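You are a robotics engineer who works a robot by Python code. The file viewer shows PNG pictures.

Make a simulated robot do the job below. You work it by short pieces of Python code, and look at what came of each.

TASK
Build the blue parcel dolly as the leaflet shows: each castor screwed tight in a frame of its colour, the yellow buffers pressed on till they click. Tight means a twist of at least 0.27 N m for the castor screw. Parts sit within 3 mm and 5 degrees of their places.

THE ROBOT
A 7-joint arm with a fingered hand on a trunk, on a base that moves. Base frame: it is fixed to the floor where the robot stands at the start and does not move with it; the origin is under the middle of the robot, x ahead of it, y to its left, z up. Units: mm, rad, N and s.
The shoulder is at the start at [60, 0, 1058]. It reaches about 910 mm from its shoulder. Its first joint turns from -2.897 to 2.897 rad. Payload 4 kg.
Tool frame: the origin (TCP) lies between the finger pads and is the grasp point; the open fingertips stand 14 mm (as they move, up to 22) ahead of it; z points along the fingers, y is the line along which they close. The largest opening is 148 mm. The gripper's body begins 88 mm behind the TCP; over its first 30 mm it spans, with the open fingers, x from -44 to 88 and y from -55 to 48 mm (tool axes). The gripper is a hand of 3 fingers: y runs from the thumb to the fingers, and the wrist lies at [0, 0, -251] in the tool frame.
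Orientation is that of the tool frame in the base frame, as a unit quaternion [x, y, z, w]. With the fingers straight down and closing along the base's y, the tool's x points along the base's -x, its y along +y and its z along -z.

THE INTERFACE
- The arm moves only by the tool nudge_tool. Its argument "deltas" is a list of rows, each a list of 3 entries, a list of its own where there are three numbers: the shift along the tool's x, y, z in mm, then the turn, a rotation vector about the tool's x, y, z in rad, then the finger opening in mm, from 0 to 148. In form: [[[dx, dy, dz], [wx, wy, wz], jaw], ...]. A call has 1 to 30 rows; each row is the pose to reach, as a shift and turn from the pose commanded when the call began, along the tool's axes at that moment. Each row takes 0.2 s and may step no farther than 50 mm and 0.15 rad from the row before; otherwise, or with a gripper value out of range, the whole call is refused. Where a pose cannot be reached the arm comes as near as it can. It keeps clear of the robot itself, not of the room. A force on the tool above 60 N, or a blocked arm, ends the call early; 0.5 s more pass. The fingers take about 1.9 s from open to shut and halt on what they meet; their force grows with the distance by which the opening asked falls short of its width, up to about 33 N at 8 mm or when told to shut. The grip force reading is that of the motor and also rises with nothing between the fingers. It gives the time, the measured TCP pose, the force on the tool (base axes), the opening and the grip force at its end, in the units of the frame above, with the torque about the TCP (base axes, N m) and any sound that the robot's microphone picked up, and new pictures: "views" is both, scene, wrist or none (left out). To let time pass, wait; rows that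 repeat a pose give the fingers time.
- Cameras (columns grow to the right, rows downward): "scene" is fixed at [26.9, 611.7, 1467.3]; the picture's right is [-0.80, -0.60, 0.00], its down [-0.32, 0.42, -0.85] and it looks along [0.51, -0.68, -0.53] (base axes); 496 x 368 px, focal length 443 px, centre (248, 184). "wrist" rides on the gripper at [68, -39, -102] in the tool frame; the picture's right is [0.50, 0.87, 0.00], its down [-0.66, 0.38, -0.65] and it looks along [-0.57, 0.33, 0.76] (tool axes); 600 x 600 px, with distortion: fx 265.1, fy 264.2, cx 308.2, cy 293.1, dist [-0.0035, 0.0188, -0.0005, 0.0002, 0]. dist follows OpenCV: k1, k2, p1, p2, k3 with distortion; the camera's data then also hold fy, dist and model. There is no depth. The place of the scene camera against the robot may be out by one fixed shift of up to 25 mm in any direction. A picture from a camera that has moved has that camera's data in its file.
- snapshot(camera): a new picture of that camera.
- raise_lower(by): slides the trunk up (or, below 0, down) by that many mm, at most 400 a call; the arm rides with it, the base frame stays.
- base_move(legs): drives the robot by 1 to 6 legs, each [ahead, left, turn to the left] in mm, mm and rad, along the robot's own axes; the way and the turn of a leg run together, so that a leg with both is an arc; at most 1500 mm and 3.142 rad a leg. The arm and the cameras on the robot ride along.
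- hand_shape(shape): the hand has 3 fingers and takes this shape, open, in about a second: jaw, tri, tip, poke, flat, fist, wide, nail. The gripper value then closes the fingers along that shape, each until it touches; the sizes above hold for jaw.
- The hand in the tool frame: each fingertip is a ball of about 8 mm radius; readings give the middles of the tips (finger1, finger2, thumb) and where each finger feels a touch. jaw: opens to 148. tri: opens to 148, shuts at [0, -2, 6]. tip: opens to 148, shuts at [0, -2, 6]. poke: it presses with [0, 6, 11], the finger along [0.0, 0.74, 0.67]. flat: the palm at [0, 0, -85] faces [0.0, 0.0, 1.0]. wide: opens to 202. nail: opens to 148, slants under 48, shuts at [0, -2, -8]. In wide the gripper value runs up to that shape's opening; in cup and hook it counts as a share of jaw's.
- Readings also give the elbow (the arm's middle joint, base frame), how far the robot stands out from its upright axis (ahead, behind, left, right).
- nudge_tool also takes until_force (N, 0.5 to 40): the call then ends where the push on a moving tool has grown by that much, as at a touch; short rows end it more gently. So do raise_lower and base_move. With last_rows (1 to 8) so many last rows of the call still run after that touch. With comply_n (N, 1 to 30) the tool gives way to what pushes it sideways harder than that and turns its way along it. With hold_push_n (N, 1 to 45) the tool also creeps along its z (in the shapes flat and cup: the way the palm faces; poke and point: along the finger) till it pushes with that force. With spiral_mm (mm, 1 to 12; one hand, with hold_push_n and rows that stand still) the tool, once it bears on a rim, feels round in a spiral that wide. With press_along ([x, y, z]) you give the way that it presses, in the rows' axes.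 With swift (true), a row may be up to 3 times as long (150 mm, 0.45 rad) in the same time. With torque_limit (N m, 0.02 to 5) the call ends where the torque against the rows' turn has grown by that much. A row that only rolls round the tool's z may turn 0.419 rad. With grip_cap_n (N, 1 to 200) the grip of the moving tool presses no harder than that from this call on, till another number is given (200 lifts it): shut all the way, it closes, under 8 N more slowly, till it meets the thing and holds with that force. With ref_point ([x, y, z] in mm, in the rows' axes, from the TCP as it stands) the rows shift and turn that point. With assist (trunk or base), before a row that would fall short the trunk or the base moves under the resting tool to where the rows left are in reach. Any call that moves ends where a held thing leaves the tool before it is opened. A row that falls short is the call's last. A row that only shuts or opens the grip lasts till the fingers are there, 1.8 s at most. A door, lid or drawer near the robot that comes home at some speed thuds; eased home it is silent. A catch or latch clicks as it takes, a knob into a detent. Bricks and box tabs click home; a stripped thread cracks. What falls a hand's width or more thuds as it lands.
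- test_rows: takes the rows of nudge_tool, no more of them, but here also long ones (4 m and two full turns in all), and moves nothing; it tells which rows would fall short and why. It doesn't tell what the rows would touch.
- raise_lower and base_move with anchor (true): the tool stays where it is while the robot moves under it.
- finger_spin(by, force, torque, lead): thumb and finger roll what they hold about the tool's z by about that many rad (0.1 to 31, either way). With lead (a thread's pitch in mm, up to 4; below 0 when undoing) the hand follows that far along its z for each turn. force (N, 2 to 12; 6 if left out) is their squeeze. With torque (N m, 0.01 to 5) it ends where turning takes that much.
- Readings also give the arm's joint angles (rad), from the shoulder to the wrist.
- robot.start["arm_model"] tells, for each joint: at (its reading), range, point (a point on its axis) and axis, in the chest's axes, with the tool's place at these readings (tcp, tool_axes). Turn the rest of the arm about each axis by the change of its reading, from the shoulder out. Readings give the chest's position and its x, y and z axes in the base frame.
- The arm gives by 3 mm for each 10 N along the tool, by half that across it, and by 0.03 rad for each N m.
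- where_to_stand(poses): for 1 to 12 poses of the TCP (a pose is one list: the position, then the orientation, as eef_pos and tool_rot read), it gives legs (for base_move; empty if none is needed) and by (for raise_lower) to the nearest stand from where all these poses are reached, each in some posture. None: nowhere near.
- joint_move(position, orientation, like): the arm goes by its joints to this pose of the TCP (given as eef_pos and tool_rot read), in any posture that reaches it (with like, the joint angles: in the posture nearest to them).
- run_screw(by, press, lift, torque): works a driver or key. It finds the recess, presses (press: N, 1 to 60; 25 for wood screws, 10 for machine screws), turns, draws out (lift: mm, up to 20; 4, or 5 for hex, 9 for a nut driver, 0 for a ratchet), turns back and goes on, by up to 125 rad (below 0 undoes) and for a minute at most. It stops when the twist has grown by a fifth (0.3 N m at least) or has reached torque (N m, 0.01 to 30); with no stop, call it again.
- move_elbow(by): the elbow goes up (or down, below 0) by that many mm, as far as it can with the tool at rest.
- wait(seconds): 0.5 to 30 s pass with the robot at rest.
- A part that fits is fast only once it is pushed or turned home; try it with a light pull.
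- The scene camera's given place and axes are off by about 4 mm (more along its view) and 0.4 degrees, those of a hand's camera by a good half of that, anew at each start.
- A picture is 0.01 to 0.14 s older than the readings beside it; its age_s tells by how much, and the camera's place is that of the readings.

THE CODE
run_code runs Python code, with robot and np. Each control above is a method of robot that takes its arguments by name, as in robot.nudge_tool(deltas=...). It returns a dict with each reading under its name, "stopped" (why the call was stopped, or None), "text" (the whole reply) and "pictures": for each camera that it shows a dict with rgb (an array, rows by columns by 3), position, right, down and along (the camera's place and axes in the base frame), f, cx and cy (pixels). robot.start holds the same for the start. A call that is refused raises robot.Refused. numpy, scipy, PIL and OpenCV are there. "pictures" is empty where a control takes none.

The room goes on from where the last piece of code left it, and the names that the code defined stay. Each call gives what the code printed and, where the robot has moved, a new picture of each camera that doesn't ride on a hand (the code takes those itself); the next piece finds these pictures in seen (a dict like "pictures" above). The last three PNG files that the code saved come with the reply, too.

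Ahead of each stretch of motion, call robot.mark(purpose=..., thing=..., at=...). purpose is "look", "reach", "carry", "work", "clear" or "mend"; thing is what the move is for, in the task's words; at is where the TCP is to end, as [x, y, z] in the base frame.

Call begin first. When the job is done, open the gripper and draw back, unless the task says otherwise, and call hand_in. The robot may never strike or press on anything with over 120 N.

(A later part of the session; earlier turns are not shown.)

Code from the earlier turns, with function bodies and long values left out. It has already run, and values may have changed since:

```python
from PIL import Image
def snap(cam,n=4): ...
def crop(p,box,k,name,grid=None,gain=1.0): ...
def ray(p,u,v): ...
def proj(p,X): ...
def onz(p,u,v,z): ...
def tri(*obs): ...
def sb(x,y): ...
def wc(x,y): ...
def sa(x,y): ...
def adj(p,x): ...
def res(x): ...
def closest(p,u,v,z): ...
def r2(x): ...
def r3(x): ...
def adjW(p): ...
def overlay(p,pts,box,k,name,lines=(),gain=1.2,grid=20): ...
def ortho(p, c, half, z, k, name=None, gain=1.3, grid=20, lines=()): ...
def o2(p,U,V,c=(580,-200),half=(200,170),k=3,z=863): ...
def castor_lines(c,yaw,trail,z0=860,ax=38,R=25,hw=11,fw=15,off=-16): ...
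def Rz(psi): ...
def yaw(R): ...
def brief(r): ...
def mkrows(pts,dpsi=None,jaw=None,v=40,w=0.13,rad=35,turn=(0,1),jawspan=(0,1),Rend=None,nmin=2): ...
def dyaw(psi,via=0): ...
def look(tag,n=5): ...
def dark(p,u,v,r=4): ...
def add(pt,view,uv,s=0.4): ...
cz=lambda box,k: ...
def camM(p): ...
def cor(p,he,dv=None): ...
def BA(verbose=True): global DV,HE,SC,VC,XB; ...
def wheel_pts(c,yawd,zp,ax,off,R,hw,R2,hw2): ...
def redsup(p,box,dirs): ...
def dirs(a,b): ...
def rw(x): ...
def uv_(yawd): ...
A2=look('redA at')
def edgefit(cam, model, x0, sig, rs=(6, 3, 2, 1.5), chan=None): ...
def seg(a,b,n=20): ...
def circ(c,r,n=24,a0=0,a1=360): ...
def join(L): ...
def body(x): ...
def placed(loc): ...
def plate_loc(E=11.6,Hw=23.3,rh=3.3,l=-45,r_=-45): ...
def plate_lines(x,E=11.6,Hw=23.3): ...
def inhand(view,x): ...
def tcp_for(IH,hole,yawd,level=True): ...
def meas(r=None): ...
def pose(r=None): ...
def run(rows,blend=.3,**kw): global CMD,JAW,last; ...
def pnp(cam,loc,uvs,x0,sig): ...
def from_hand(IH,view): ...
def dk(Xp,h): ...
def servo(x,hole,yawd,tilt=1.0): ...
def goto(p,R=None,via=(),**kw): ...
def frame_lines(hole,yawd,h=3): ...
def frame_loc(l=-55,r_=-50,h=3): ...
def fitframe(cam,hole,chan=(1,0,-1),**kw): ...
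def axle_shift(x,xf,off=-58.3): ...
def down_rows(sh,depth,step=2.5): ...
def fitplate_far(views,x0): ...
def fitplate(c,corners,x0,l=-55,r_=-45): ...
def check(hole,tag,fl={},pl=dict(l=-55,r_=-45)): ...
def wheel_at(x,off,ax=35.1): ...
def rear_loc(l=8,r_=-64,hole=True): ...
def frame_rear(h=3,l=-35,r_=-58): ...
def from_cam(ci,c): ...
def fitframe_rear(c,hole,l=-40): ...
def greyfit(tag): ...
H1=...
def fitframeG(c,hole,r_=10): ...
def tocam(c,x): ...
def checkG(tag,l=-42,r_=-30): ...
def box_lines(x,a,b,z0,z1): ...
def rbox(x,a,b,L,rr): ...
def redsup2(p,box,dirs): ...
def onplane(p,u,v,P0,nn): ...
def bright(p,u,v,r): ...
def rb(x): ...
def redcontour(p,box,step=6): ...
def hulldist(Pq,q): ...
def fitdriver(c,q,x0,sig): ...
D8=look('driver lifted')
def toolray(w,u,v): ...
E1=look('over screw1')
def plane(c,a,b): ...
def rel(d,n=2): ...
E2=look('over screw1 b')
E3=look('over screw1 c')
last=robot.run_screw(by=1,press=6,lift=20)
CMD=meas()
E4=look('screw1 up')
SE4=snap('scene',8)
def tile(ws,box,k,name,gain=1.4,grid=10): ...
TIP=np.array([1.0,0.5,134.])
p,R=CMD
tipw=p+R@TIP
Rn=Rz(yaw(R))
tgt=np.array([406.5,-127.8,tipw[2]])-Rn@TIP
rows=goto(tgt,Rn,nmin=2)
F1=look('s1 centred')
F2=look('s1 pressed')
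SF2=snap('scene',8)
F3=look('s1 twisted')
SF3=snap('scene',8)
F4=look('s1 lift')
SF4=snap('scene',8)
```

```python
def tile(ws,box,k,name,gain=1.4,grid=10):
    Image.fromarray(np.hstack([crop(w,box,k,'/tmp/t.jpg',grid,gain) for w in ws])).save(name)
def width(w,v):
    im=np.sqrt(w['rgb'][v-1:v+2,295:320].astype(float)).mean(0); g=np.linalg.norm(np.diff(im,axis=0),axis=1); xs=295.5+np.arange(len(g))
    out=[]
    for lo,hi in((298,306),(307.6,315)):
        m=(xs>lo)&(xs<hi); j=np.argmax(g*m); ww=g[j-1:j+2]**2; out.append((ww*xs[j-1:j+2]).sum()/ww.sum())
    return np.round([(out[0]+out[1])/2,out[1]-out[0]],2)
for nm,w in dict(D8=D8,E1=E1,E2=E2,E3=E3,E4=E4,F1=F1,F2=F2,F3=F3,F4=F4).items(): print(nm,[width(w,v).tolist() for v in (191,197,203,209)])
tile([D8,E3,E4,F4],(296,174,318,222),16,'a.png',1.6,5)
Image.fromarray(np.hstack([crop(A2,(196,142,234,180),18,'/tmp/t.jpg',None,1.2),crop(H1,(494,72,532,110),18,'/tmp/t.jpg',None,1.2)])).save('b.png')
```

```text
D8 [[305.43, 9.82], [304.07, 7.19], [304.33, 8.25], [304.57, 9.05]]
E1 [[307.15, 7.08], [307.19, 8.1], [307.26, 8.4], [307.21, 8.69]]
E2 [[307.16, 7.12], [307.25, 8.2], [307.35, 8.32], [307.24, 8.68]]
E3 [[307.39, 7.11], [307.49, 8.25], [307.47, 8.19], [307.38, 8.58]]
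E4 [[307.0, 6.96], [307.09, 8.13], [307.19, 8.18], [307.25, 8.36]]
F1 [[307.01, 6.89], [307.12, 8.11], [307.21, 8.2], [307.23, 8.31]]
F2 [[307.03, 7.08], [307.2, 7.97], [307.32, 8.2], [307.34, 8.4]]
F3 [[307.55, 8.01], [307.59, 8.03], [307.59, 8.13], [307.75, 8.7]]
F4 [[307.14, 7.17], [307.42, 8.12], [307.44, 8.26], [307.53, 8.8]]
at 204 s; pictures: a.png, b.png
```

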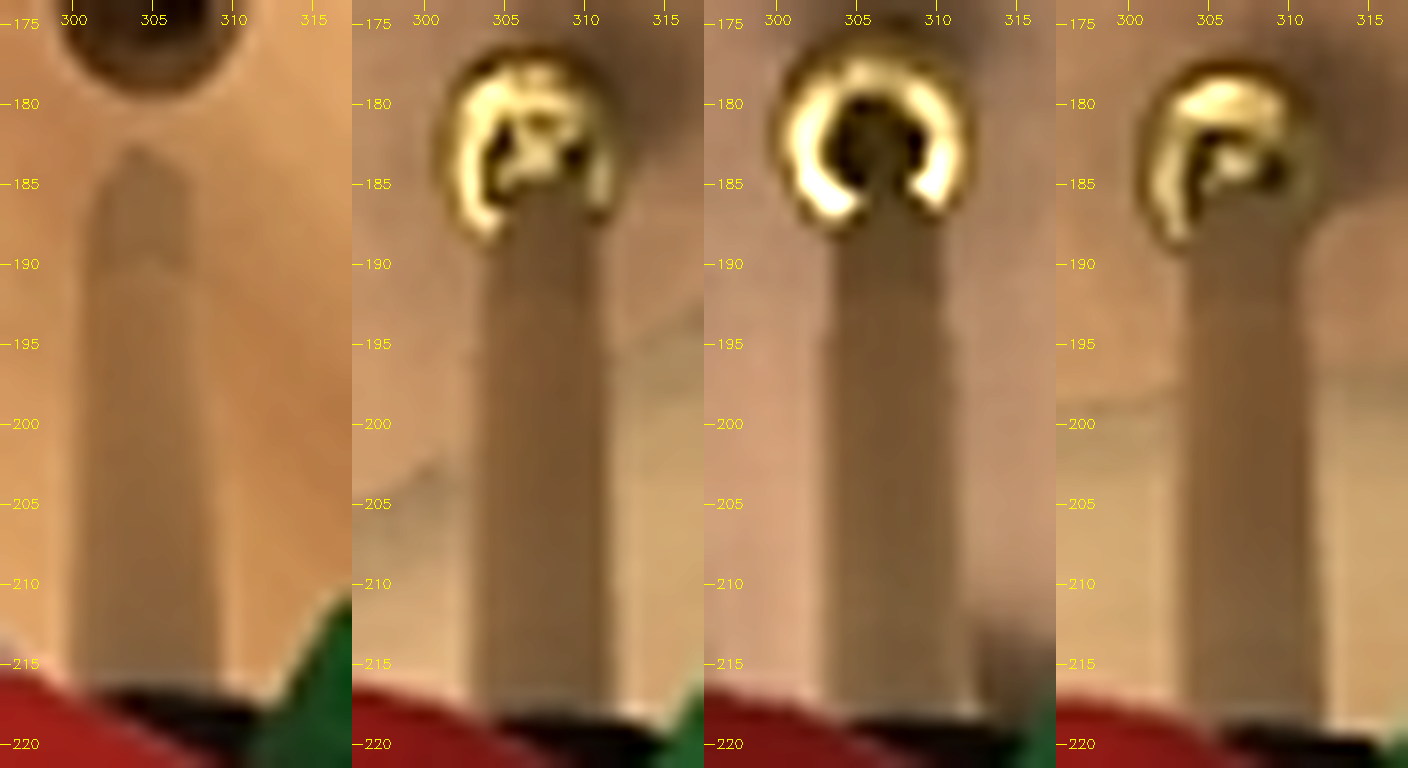

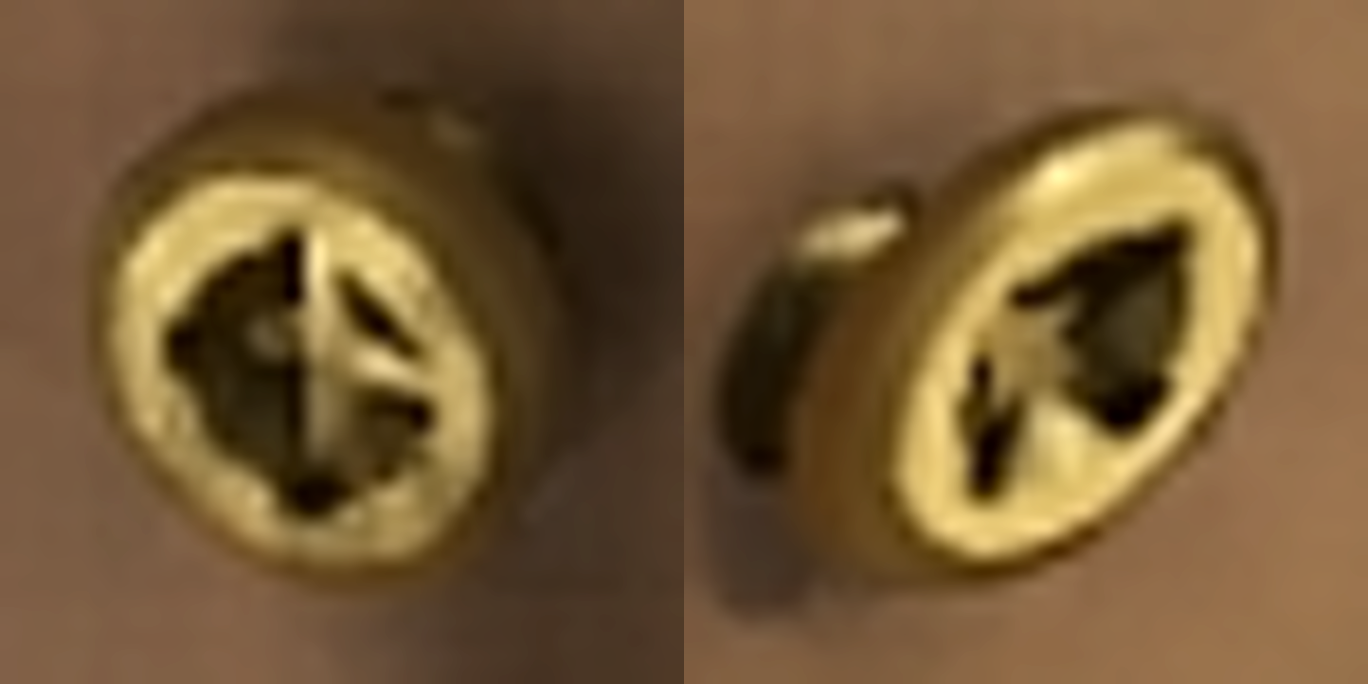

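```python
robot.mark(purpose='mend',thing='screw',at=[406,-128.5,1008])
run(rel([-0.4,-0.3,-3.5],2))
run([[[0,0,0],[0,0,0],0]]*10,hold_push_n=12)
print(last['text'])
F5=look('s1 motor',1); SF5=snap('scene',1)
tile([F3,F5],(280,150,335,225),12,'a.png'); tile([SF3,SF5],(298,170,322,216),20,'c.png',grid=5)
```

```text
dev [ 0.6 -1.2 -0.4] [ 0.1 -0.1 -0.1]
pos [ 406.6 -130.  1012.4] yaw 154.2 tilt [0.2 0.1] F [-0.1, 0.6, -2.5] T [0.0, 0.0, 0.01] open 41.4 gf 32.8 stop None
   q [0.859, 0.251, 0.311, 2.077, -0.101, 0.827, -1.611] tips [[26.1, 13.7, 5.3], [-24.9, 12.4, 5.0], [0.2, -22.7, 3.6]]
   > touch: [[20.5, 14.6, 4.8], [-20.6, 12.2, 4.8], [-0.6, -17.6, 4.2]]
   > joints allow a turn about the tool's z of: [4.887, -2.269]
pos [ 406.6 -128.4 1008.3] yaw 154.3 tilt [ 0.3 -0.1] F [-0.4, 0.0, 7.1] T [0.09, 0.06, 0.02] open 41.8 gf 33.2 stop None
   q [0.857, 0.257, 0.311, 2.079, -0.103, 0.817, -1.609] tips [[26.1, 12.9, 4.5], [-25.3, 13.3, 5.3], [0.3, -21.5, 4.0]]
   > mean force: [-0.05, 0.22, 7.34]
   > touch: [[22.1, 13.1, 5.2], [-20.1, 12.1, 5.5], [0.6, -17.8, 3.9]]
   > joints allow a turn about the tool's z of: [4.887, -2.269]
clock: 207.0
eef_pos: [406.6, -128.4, 1008.3]
tool_rot: [0.222, 0.975, 0.0, 0.003]
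wrist_force: [-0.4, 0.0, 7.1]
mean force: [-0.05, 0.22, 7.34]
wrist_torque: [0.09, 0.06, 0.02]
opening: 41.8
grasp_force: 33.2
shape: jaw
fingertips: [[26.1, 12.9, 4.5], [-25.3, 13.3, 5.3], [0.3, -21.5, 4.0]]
touch: [[22.1, 13.1, 5.2], [-20.1, 12.1, 5.5], [0.6, -17.8, 3.9]]
joint angles: [0.857, 0.257, 0.311, 2.079, -0.103, 0.817, -1.609]
elbow: [173.6, -6.3, 1452.3]
joints allow a turn about the tool's z of: [4.887, -2.269]
trunk travel left (down, up): [-572.0, 18.0]
robot x, y, heading: [31.2, 82.1, -0.002]
stands out: [445.0, 315.0, 321.0, 319.0]
chest position: [30.4, 79.0, 1137.6]
chest axes: [[1.0, -0.0015, 0.0003], [0.0015, 1.0, -0.0002], [-0.0003, 0.0002, 1.0]]
at 207 s; pictures: scene, a.png, c.png
```

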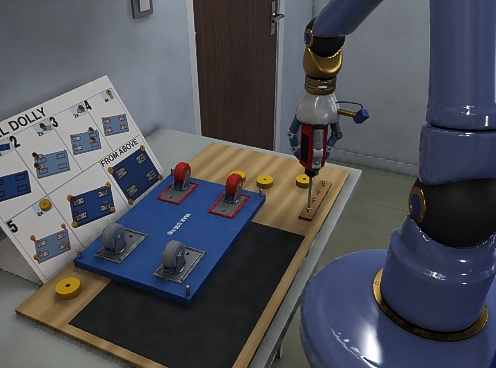

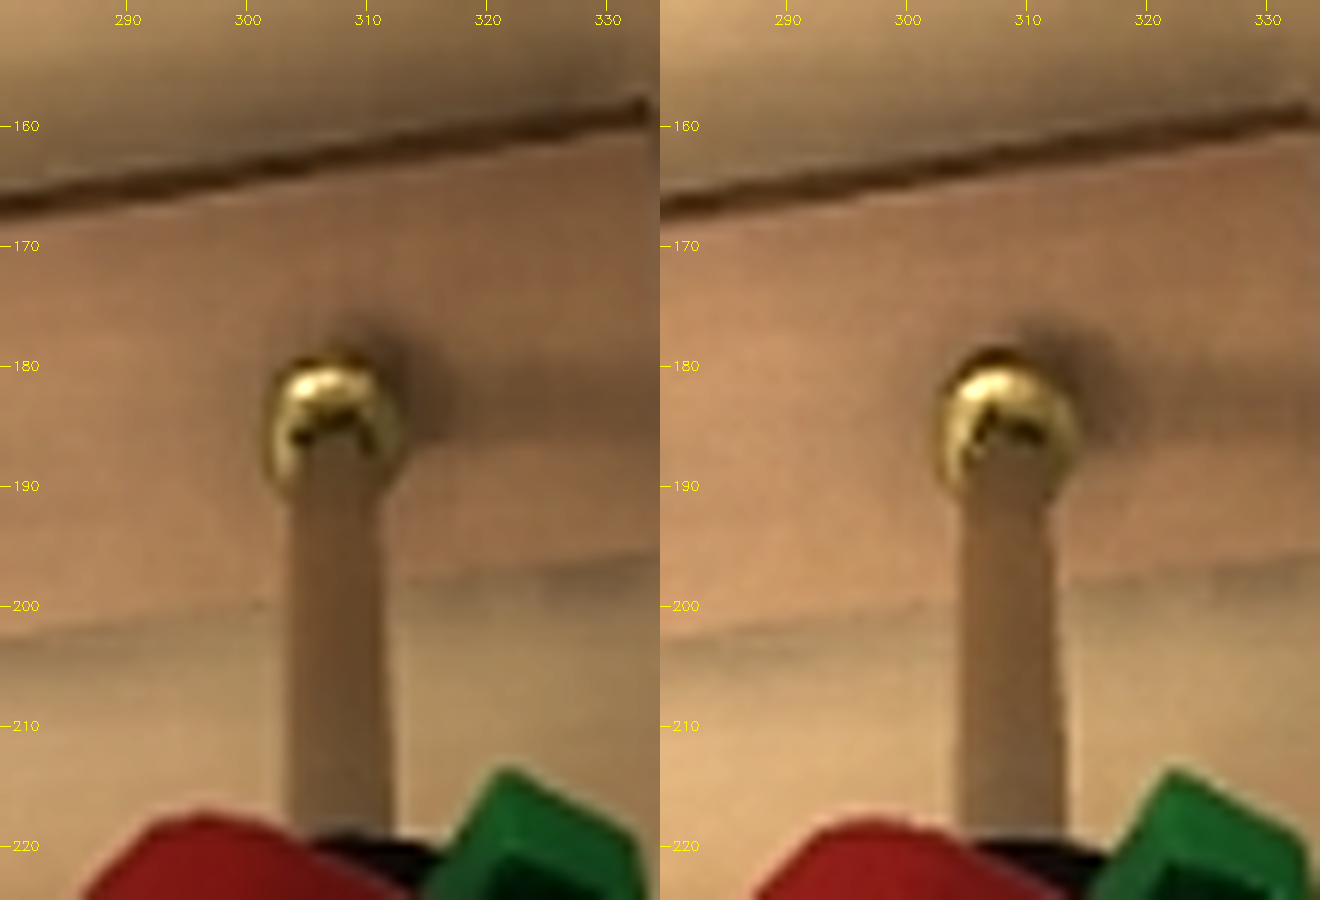

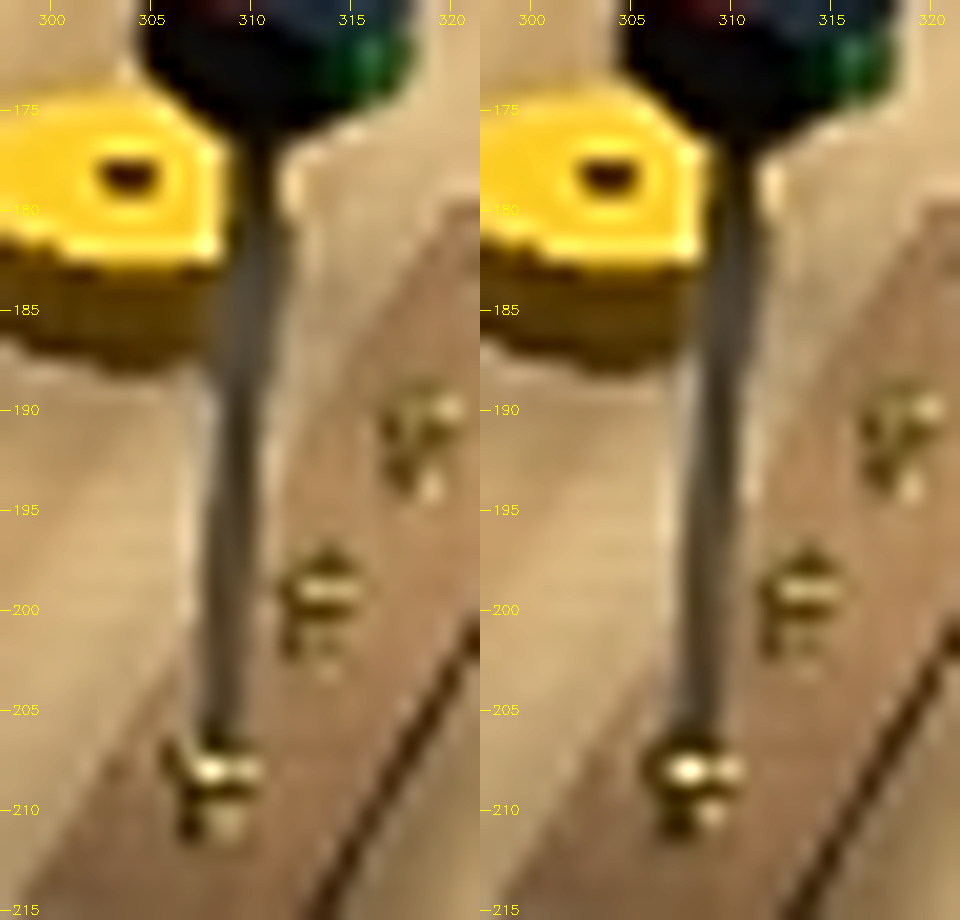

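```python
ws=[look('x',1) for i in range(3)]
last=robot.wait(seconds=0.5); brief(last); print(last['clock'])
ws.append(look('x',1))
tile([F5]+ws,(297,174,319,200),13,'a.png',1.6,5)
```

```text
pos [ 406.1 -128.7 1008.2] yaw 154.3 tilt [ 0.2 -0.2] F [-1.0, -1.2, 8.9] T [-0.03, 0.11, 0.05] open 41.7 gf 33.2 stop None
   q [0.855, 0.257, 0.309, 2.077, -0.106, 0.819, -1.604] tips [[26.1, 12.9, 4.5], [-25.0, 11.7, 5.7], [-0.5, -21.0, 3.0]]
   > mean force: [-1.03, -0.31, 8.15]
   > touch: [[21.9, 13.3, 5.1], [-19.7, 12.4, 5.3], [0.2, -17.5, 3.2]]
211.4
at 211 s; pictures: scene, a.png
```

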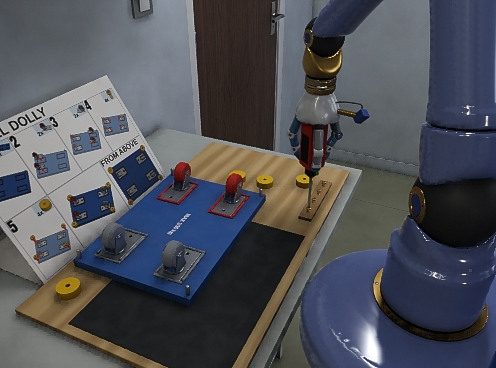

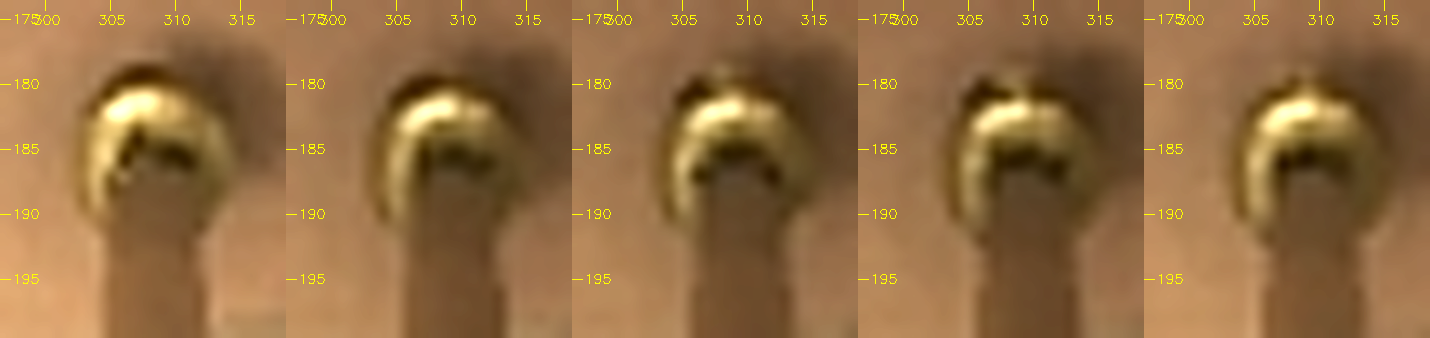

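```python
CMD=meas()
run(rel([0,0,9],4)); F6=look('s1 lift2',3); SF6=snap('scene',4); print(last['clock'])
tile([F4,F6],(280,150,335,225),12,'a.png'); tile([SF4,SF6],(298,170,322,216),20,'c.png',grid=5)
```

```text
dev [-0.1 -0.2 -2.3] [ 0.2 -0.1 -0.2]
pos [ 406.  -128.9 1014.9] yaw 154.1 tilt [0.2 0.1] F [-0.8, 0.2, -3.9] T [-0.02, 0.04, -0.02] open 41.0 gf 32.9 stop None
   q [0.859, 0.244, 0.311, 2.073, -0.098, 0.834, -1.613] tips [[25.7, 13.4, 5.2], [-25.0, 11.7, 5.7], [-0.5, -21.0, 3.0]]
   > touch: [[21.0, 13.6, 5.2], [-20.9, 11.5, 5.2], [-0.3, -16.1, 3.2]]
   > joints allow a turn about the tool's z of: [4.887, -2.269]
216.0
at 216 s; pictures: scene, a.png, c.png
```

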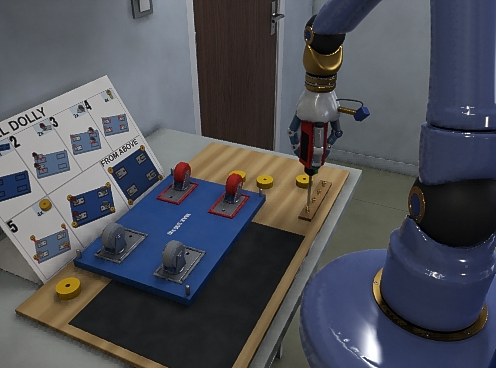

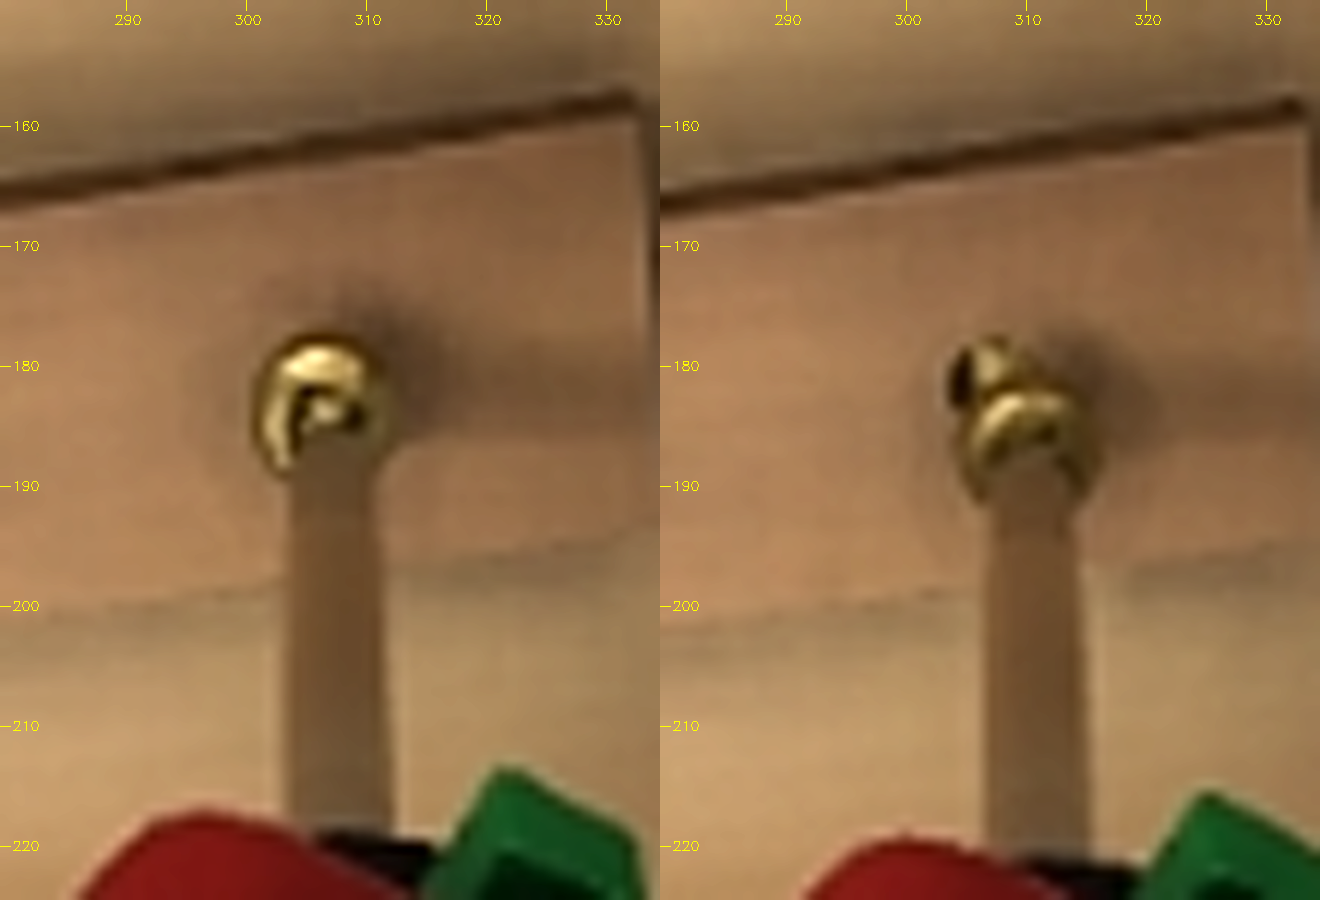

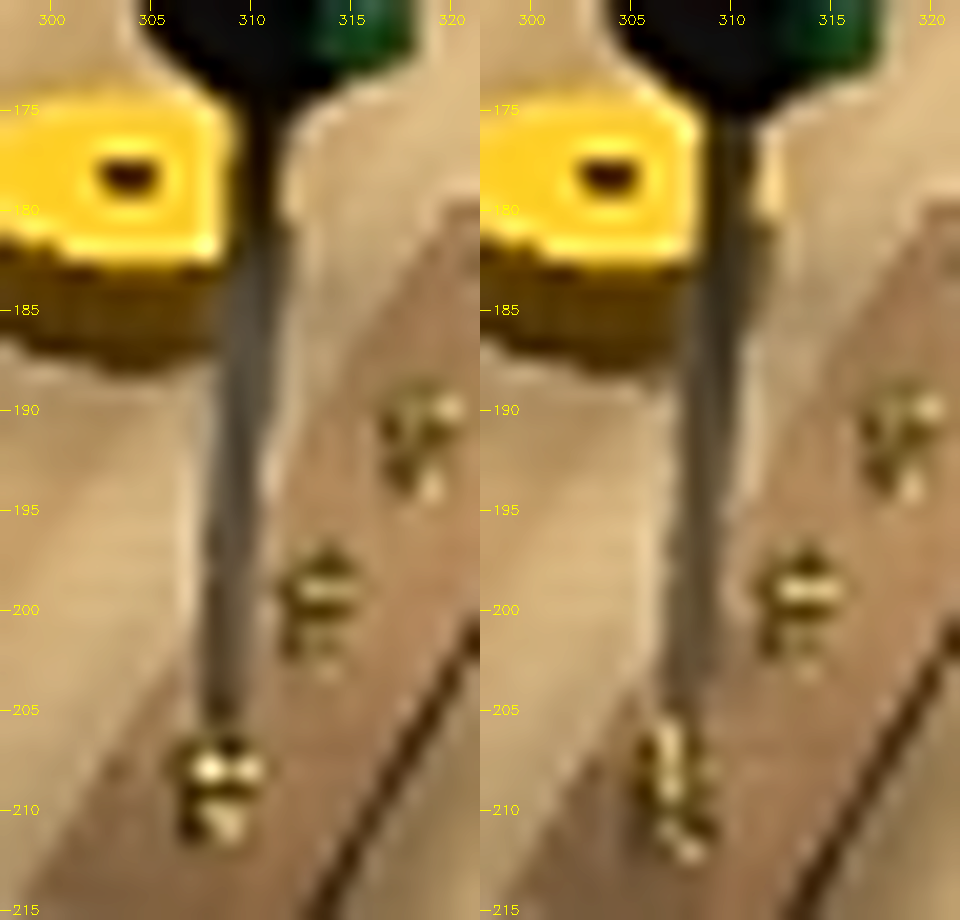

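```python
CMD=meas(); robot.mark(purpose='carry',thing='screw',at=[552,1,1030])
run([[[-0.7,-1.2,-0.3],[0,0,0],0],[[-1.35,-2.35,-1],[0,0,0],0],[[-1.35,-2.35,-4],[0,0,0],0],[[-1.35,-2.35,-9],[0,0,0],0],[[-1.35,-2.35,-16],[0,0,0],0],[[-1.35,-2.35,-22],[0,0,0],0]])
F7=look('s1 up',4); SF7=snap('scene',6); print(last['clock'])
tile([F6,F7],(280,150,335,225),12,'a.png'); tile([SF6,SF7],(298,165,322,216),20,'c.png',grid=5)
```

```text
dev [ 0.7 -0.1  0.6] [-0.1  0.  -0. ]
pos [ 406.8 -131.7 1037.5] yaw 154.1 tilt [ 0.2 -0.1] F [-0.3, -0.5, -3.0] T [-0.02, 0.0, 0.0] open 40.9 gf 33.0 stop None
   q [0.867, 0.209, 0.312, 2.04, -0.08, 0.899, -1.634] tips [[25.7, 13.4, 5.2], [-25.0, 11.7, 5.7], [-0.5, -21.0, 3.0]]
   > touch: [[21.5, 13.8, 5.6], [-20.3, 11.9, 4.8], [-0.3, -16.2, 2.8]]
   > joints allow a turn about the tool's z of: [4.887, -1.396]
217.6
at 218 s; pictures: scene, a.png, c.png
```

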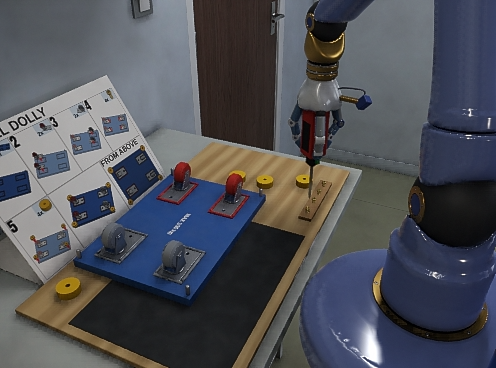

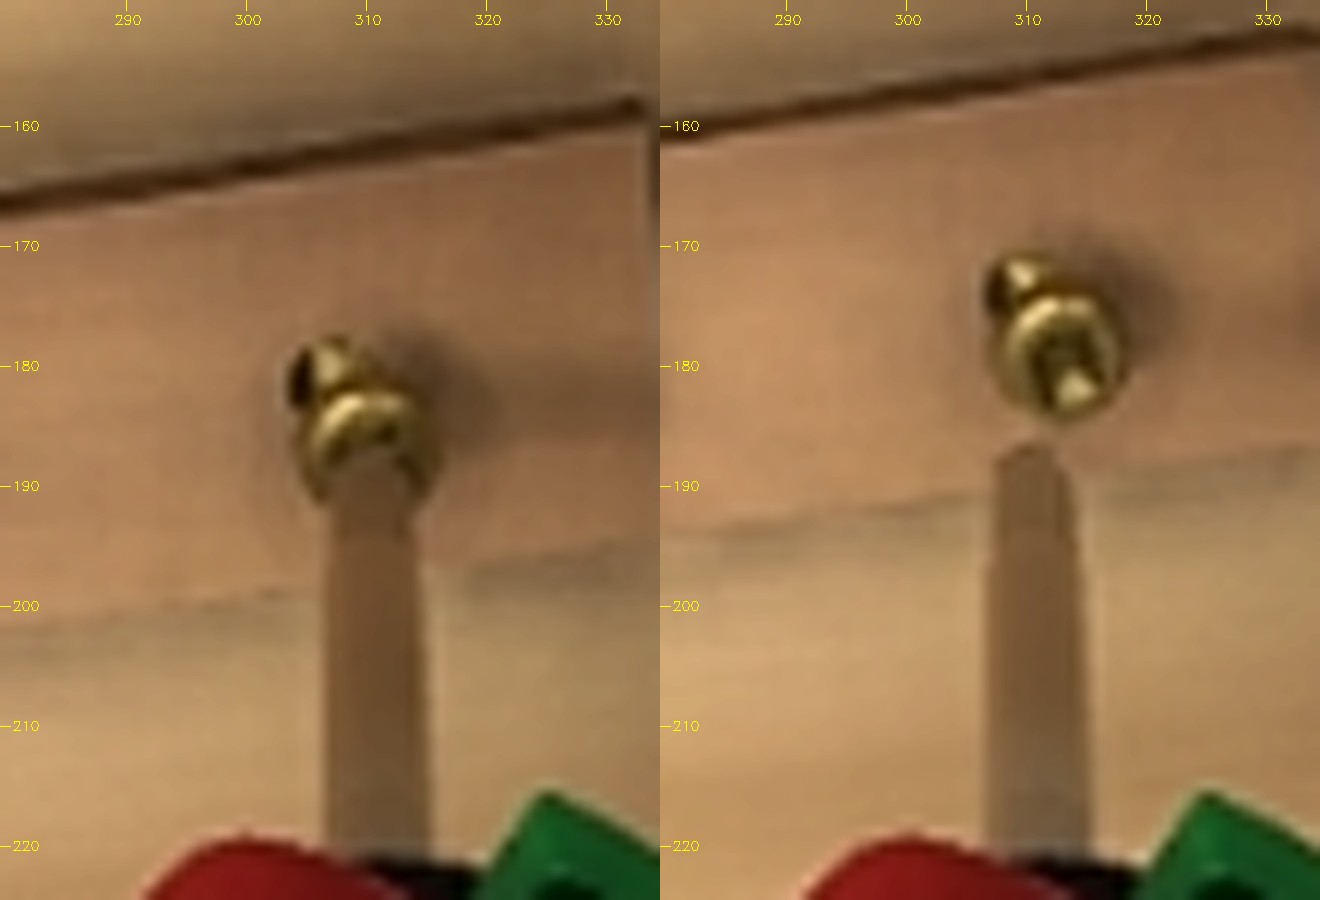

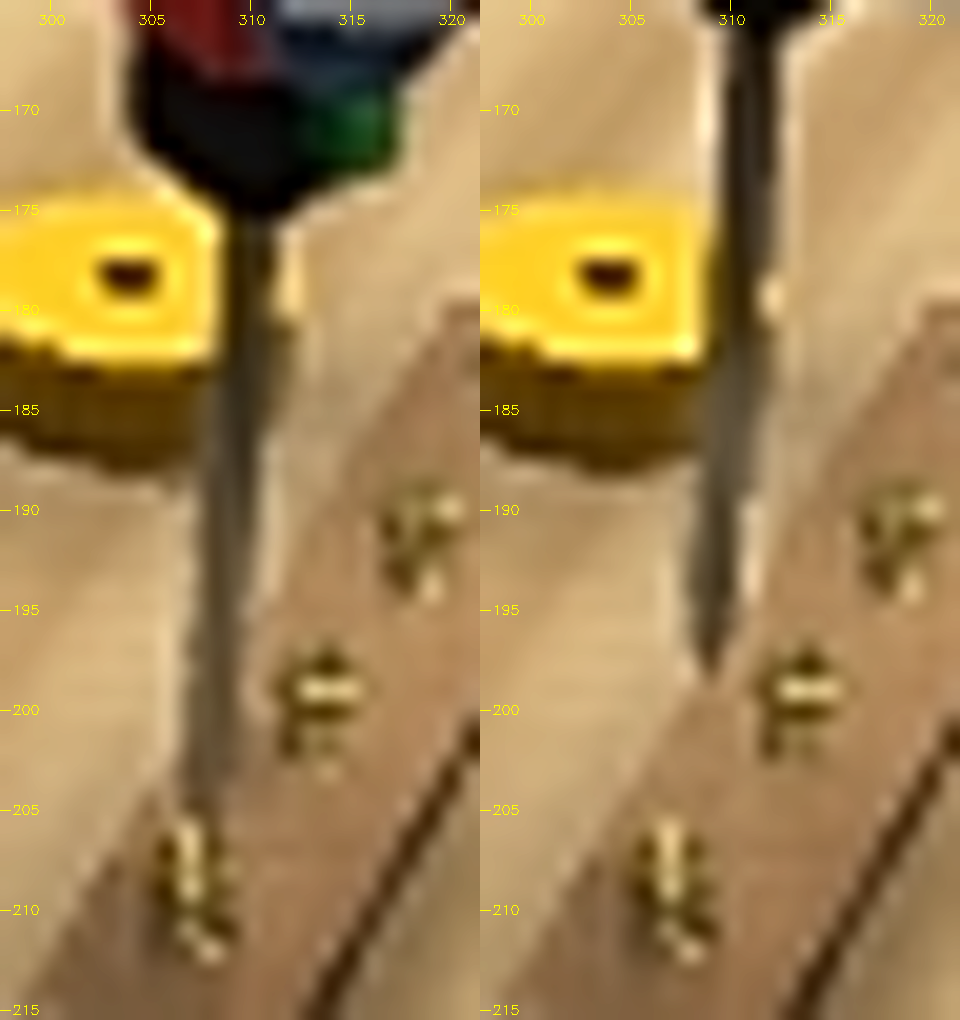

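```python
F7=look('s1 up',10); SF7=snap('scene',16)
crop(F7,(296,162,330,200),30,'a.png',5,1.5); crop(SF7,(300,192,318,216),44,'b.png',2,1.4); crop(F7,(200,140,360,230),8,'c.png',10,1.4);
```

```text
at 218 s; pictures: a.png, b.png, c.png
```

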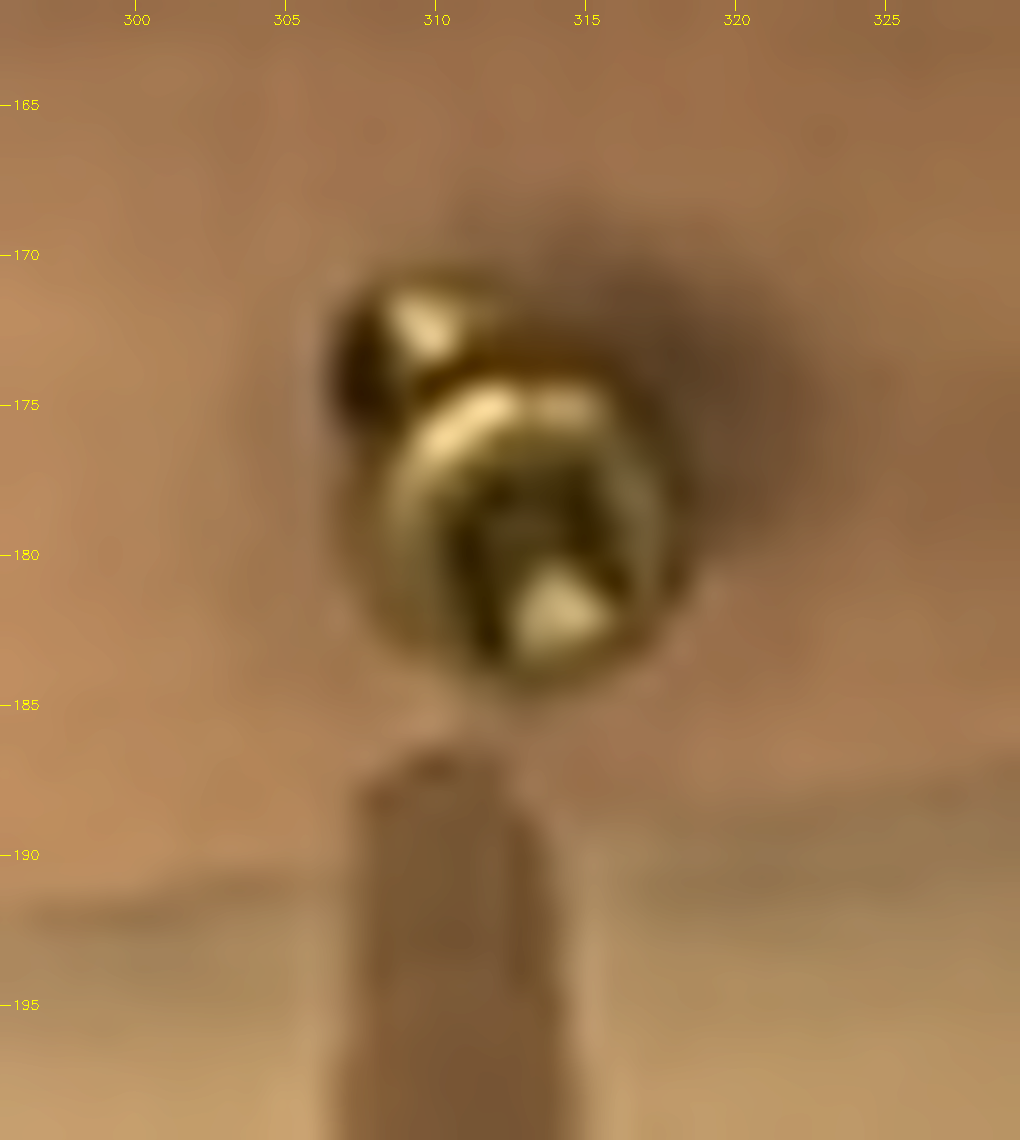

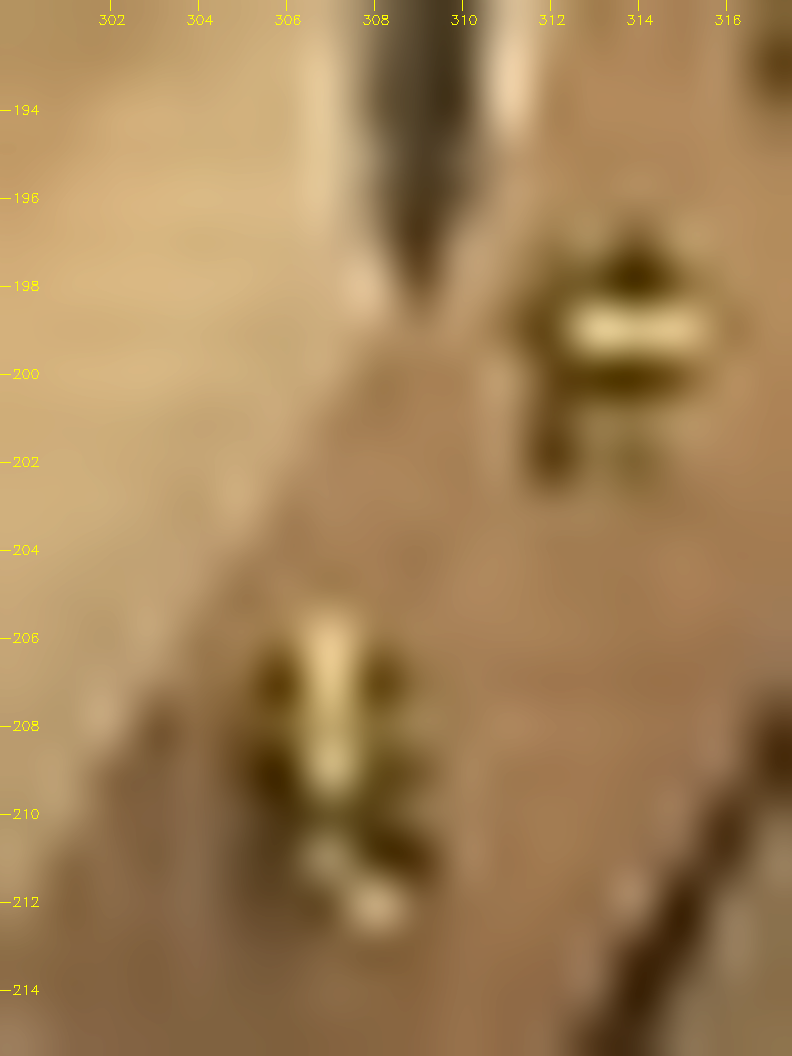

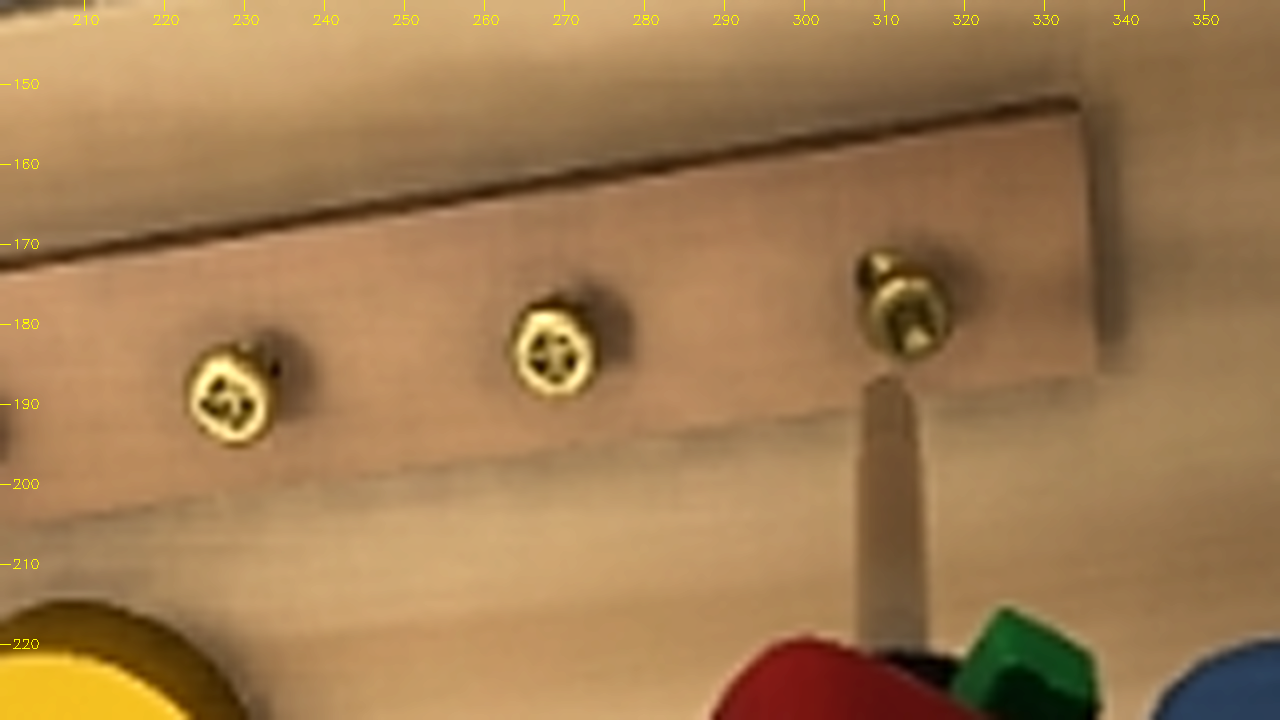

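```python
c=cor(F7,HE); S=VC['S0']; p,R=meas()
h3,e=tri((c,268.7,184.2),(S,313.7,198.8)); print('screw 3',h3,e,XB['scr3'])
hd,e=tri((c,313.2,179.5),(S,306.9,207.3)); print('leaning head',hd,e)
tp,e=tri((c,310.5,187.2),(S,309.0,198.6)); print('tip',tp,e,'in tool',R.T@(tp-p))
print('foot',tri((c,309.7,173.5),(S,307.8,211.6)), onz(c,309.3,173.5,866))
k8=cz((200,140),8); print('rack corners',tri((c,*k8(1078,107)),(cor(A2,HE),*cz((100,60),3)(247,58))),tri((c,*k8(1098,372)),(cor(A2,HE),*cz((100,60),3)(469,120))))
for z in (877.4,879,880): print(z,onz(c,313.2,179.5,z),onz(c,268.7,184.2,z))
```

```text
screw 3 [ 415.5 -165.9  877.4] [1.0, 1.0] [ 415.3 -167.2  876.2]
leaning head [ 408.3 -123.7  879.5] [0.1, 0.1]
tip [ 407.  -126.6  902.5] [0.6, 0.6] in tool [  2.6   4.6 135. ]
foot (array([ 407. , -127. ,  866.2]), [0.2, 0.2]) [ 407.4 -127.3  866. ]
rack corners (array([ 387.6, -106.1,  866.7]), [0.5, 0.5]) (array([416.6, -99.6, 868.8]), [0.4, 0.4])
877.4 [ 409.1 -123.5  877.4] [ 416.5 -165.7  877.4]
879 [ 408.6 -123.6  879. ] [ 416.  -165.5  879. ]
880 [ 408.2 -123.7  880. ] [ 415.6 -165.4  880. ]
at 218 s; pictures: none, as the robot has not moved
```

```python
robot.mark(purpose='mend',thing='screw',at=[408,-129,1012])
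run(goto(CMD[0]+[1.4,2.7,-20],CMD[1],via=[CMD[0]+[1.4,2.7,-8]],v=8,rad=4,nmin=4))
F8=look('s1 over lean',6); SF8=snap('scene',10)
crop(F8,(260,165,330,205),18,'a.png',5,1.5); crop(SF8,(300,192,318,216),40,'b.png',2,1.4);
```

```text
dev [-0.7  0.  -0.7] [ 0. -0.  0.]
pos [ 407.  -128.9 1016.4] yaw 154.1 tilt [0.2 0.1] F [0.5, -0.1, -3.8] T [-0.04, 0.02, 0.0] open 40.4 gf 32.5 stop None
   q [0.853, 0.244, 0.309, 2.065, -0.096, 0.843, -1.611] tips [[25.5, 12.4, 4.7], [-25.0, 11.7, 5.7], [0.0, -21.3, 4.5]]
   > touch: [[21.9, 14.8, 5.0], [-19.9, 12.2, 5.4], [0.3, -15.2, 4.0]]
   > joints allow a turn about the tool's z of: [4.887, -2.269]
at 219 s; pictures: scene, a.png, b.png
```

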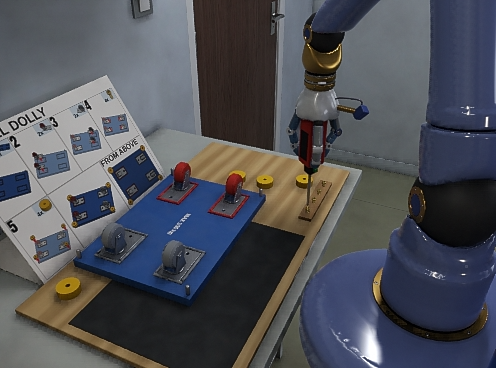

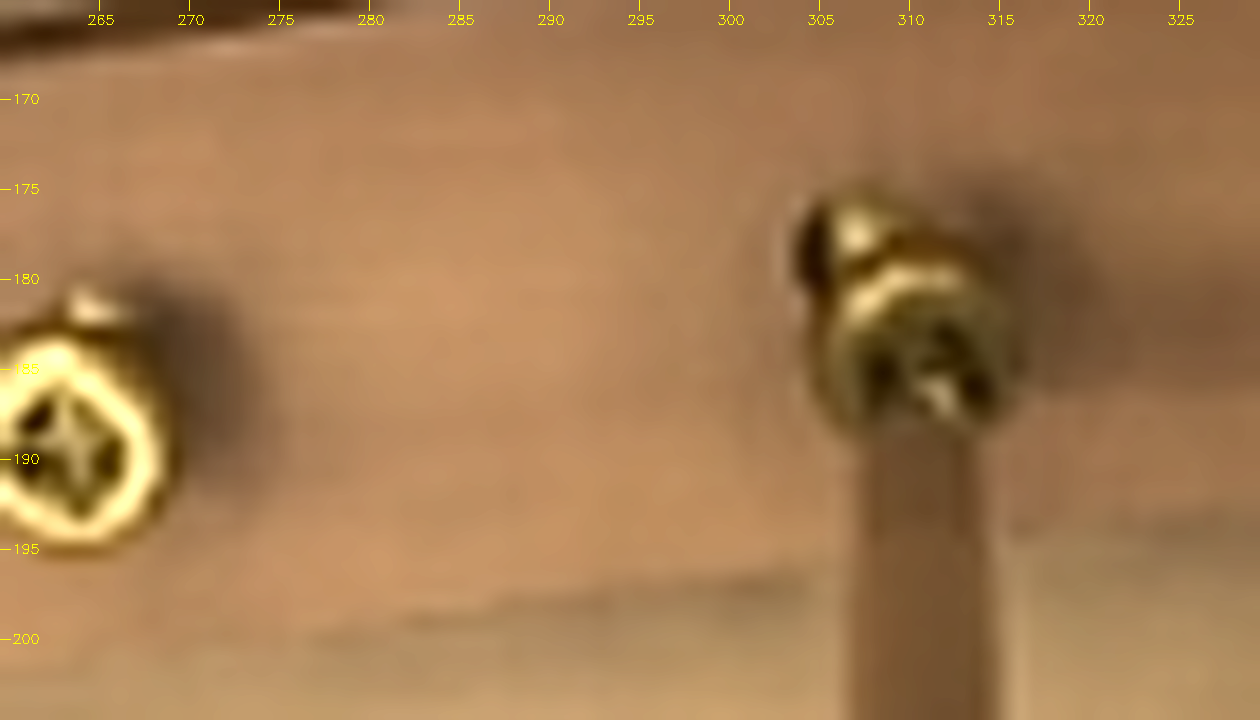

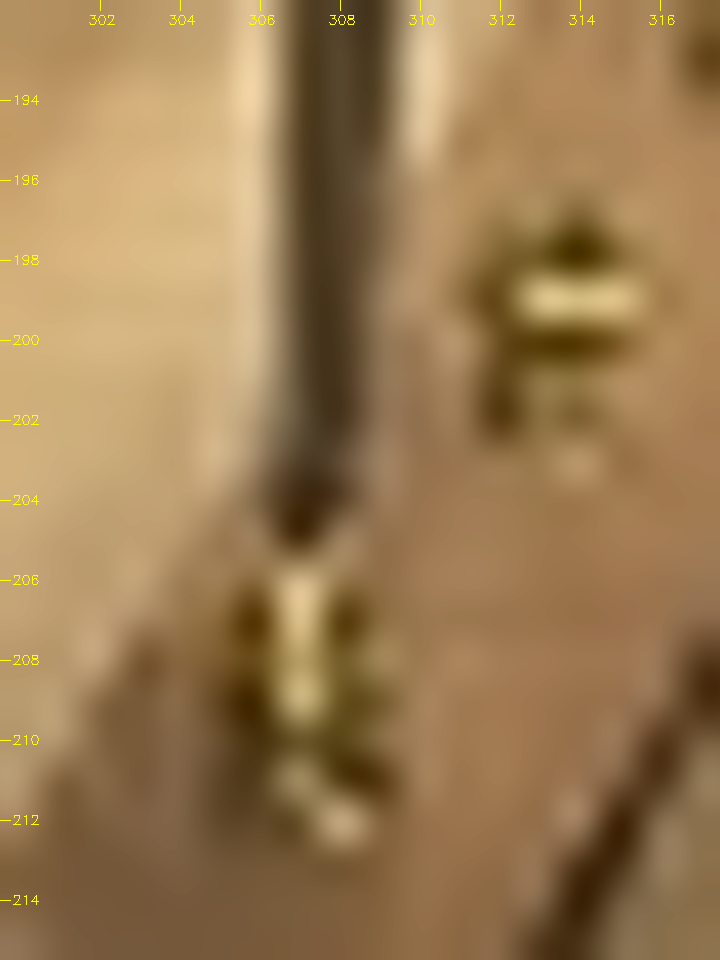

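```python
c=cor(F8,HE); s3=onz(c,263.1,189.3,877.4); up=s3+[-8.5,39.8,0]; hd=onz(c,310.7,184.8,879.3); tp=onz(c,310.5,187.5,882.0); print(s3,up,hd,tp)
d1=hd-tp; d2=up-hd; R=CMD[1]
pts=[[d1[0],d1[1],-0.5],[d1[0],d1[1],-2],[d1[0],d1[1],-3.5],[d1[0],d1[1],-4.6]]
run([[[float(a) for a in R.T@np.array(q)],[0,0,0],0] for q in pts],until_force=1.5)
F9=look('s1 in lean',4)
R=CMD[1]; run([[[float(a) for a in R.T@np.array([d2[0],d2[1],0])*min(1,i/6)],[0,0,0],0] for i in range(1,9)],hold_push_n=2)
F10=look('s1 righted',6); SF10=snap('scene',10)
tile([F9,F10],(255,165,325,205),10,'a.png',1.5,5); tile([SF8,SF10],(298,165,322,216),20,'c.png',grid=5)
```

```text
[ 417.3 -166.5  877.4] [ 408.8 -126.7  877.4] [ 409.5 -124.1  879.3] [ 410.9 -124.2  882. ]
dev [ 0.4 -0.6 -1.4] [ 0. -0.  0.]
pos [ 406.5 -129.4 1010.9] yaw 154.1 tilt [0.2 0.1] F [0.2, -0.3, -3.5] T [-0.03, 0.04, 0.03] open 40.4 gf 33.2 stop None
   q [0.853, 0.253, 0.305, 2.077, -0.099, 0.824, -1.611] tips [[25.5, 12.4, 4.7], [-25.0, 11.7, 5.7], [0.0, -21.3, 4.5]]
   > touch: [[22.5, 14.3, 5.3], [-19.6, 11.3, 5.2], [0.1, -16.3, 4.3]]
   > joints allow a turn about the tool's z of: [4.887, -2.269]
pos [ 407.  -130.5 1010.4] yaw 154.1 tilt [0.2 0.1] F [-0.6, -0.6, -1.1] T [-0.04, 0.03, -0.01] open 40.4 gf 32.9 stop None
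   q [0.855, 0.255, 0.304, 2.077, -0.101, 0.82, -1.614] tips [[25.8, 13.7, 5.1], [-25.2, 13.1, 4.9], [0.0, -21.3, 4.5]]
   > mean force: [0.3, -0.17, -0.89]
   > touch: [[22.8, 13.8, 5.4], [-19.7, 13.2, 5.7], [-0.9, -16.0, 4.6]]
   > joints allow a turn about the tool's z of: [4.887, -2.269]
at 222 s; pictures: scene, a.png, c.png
```

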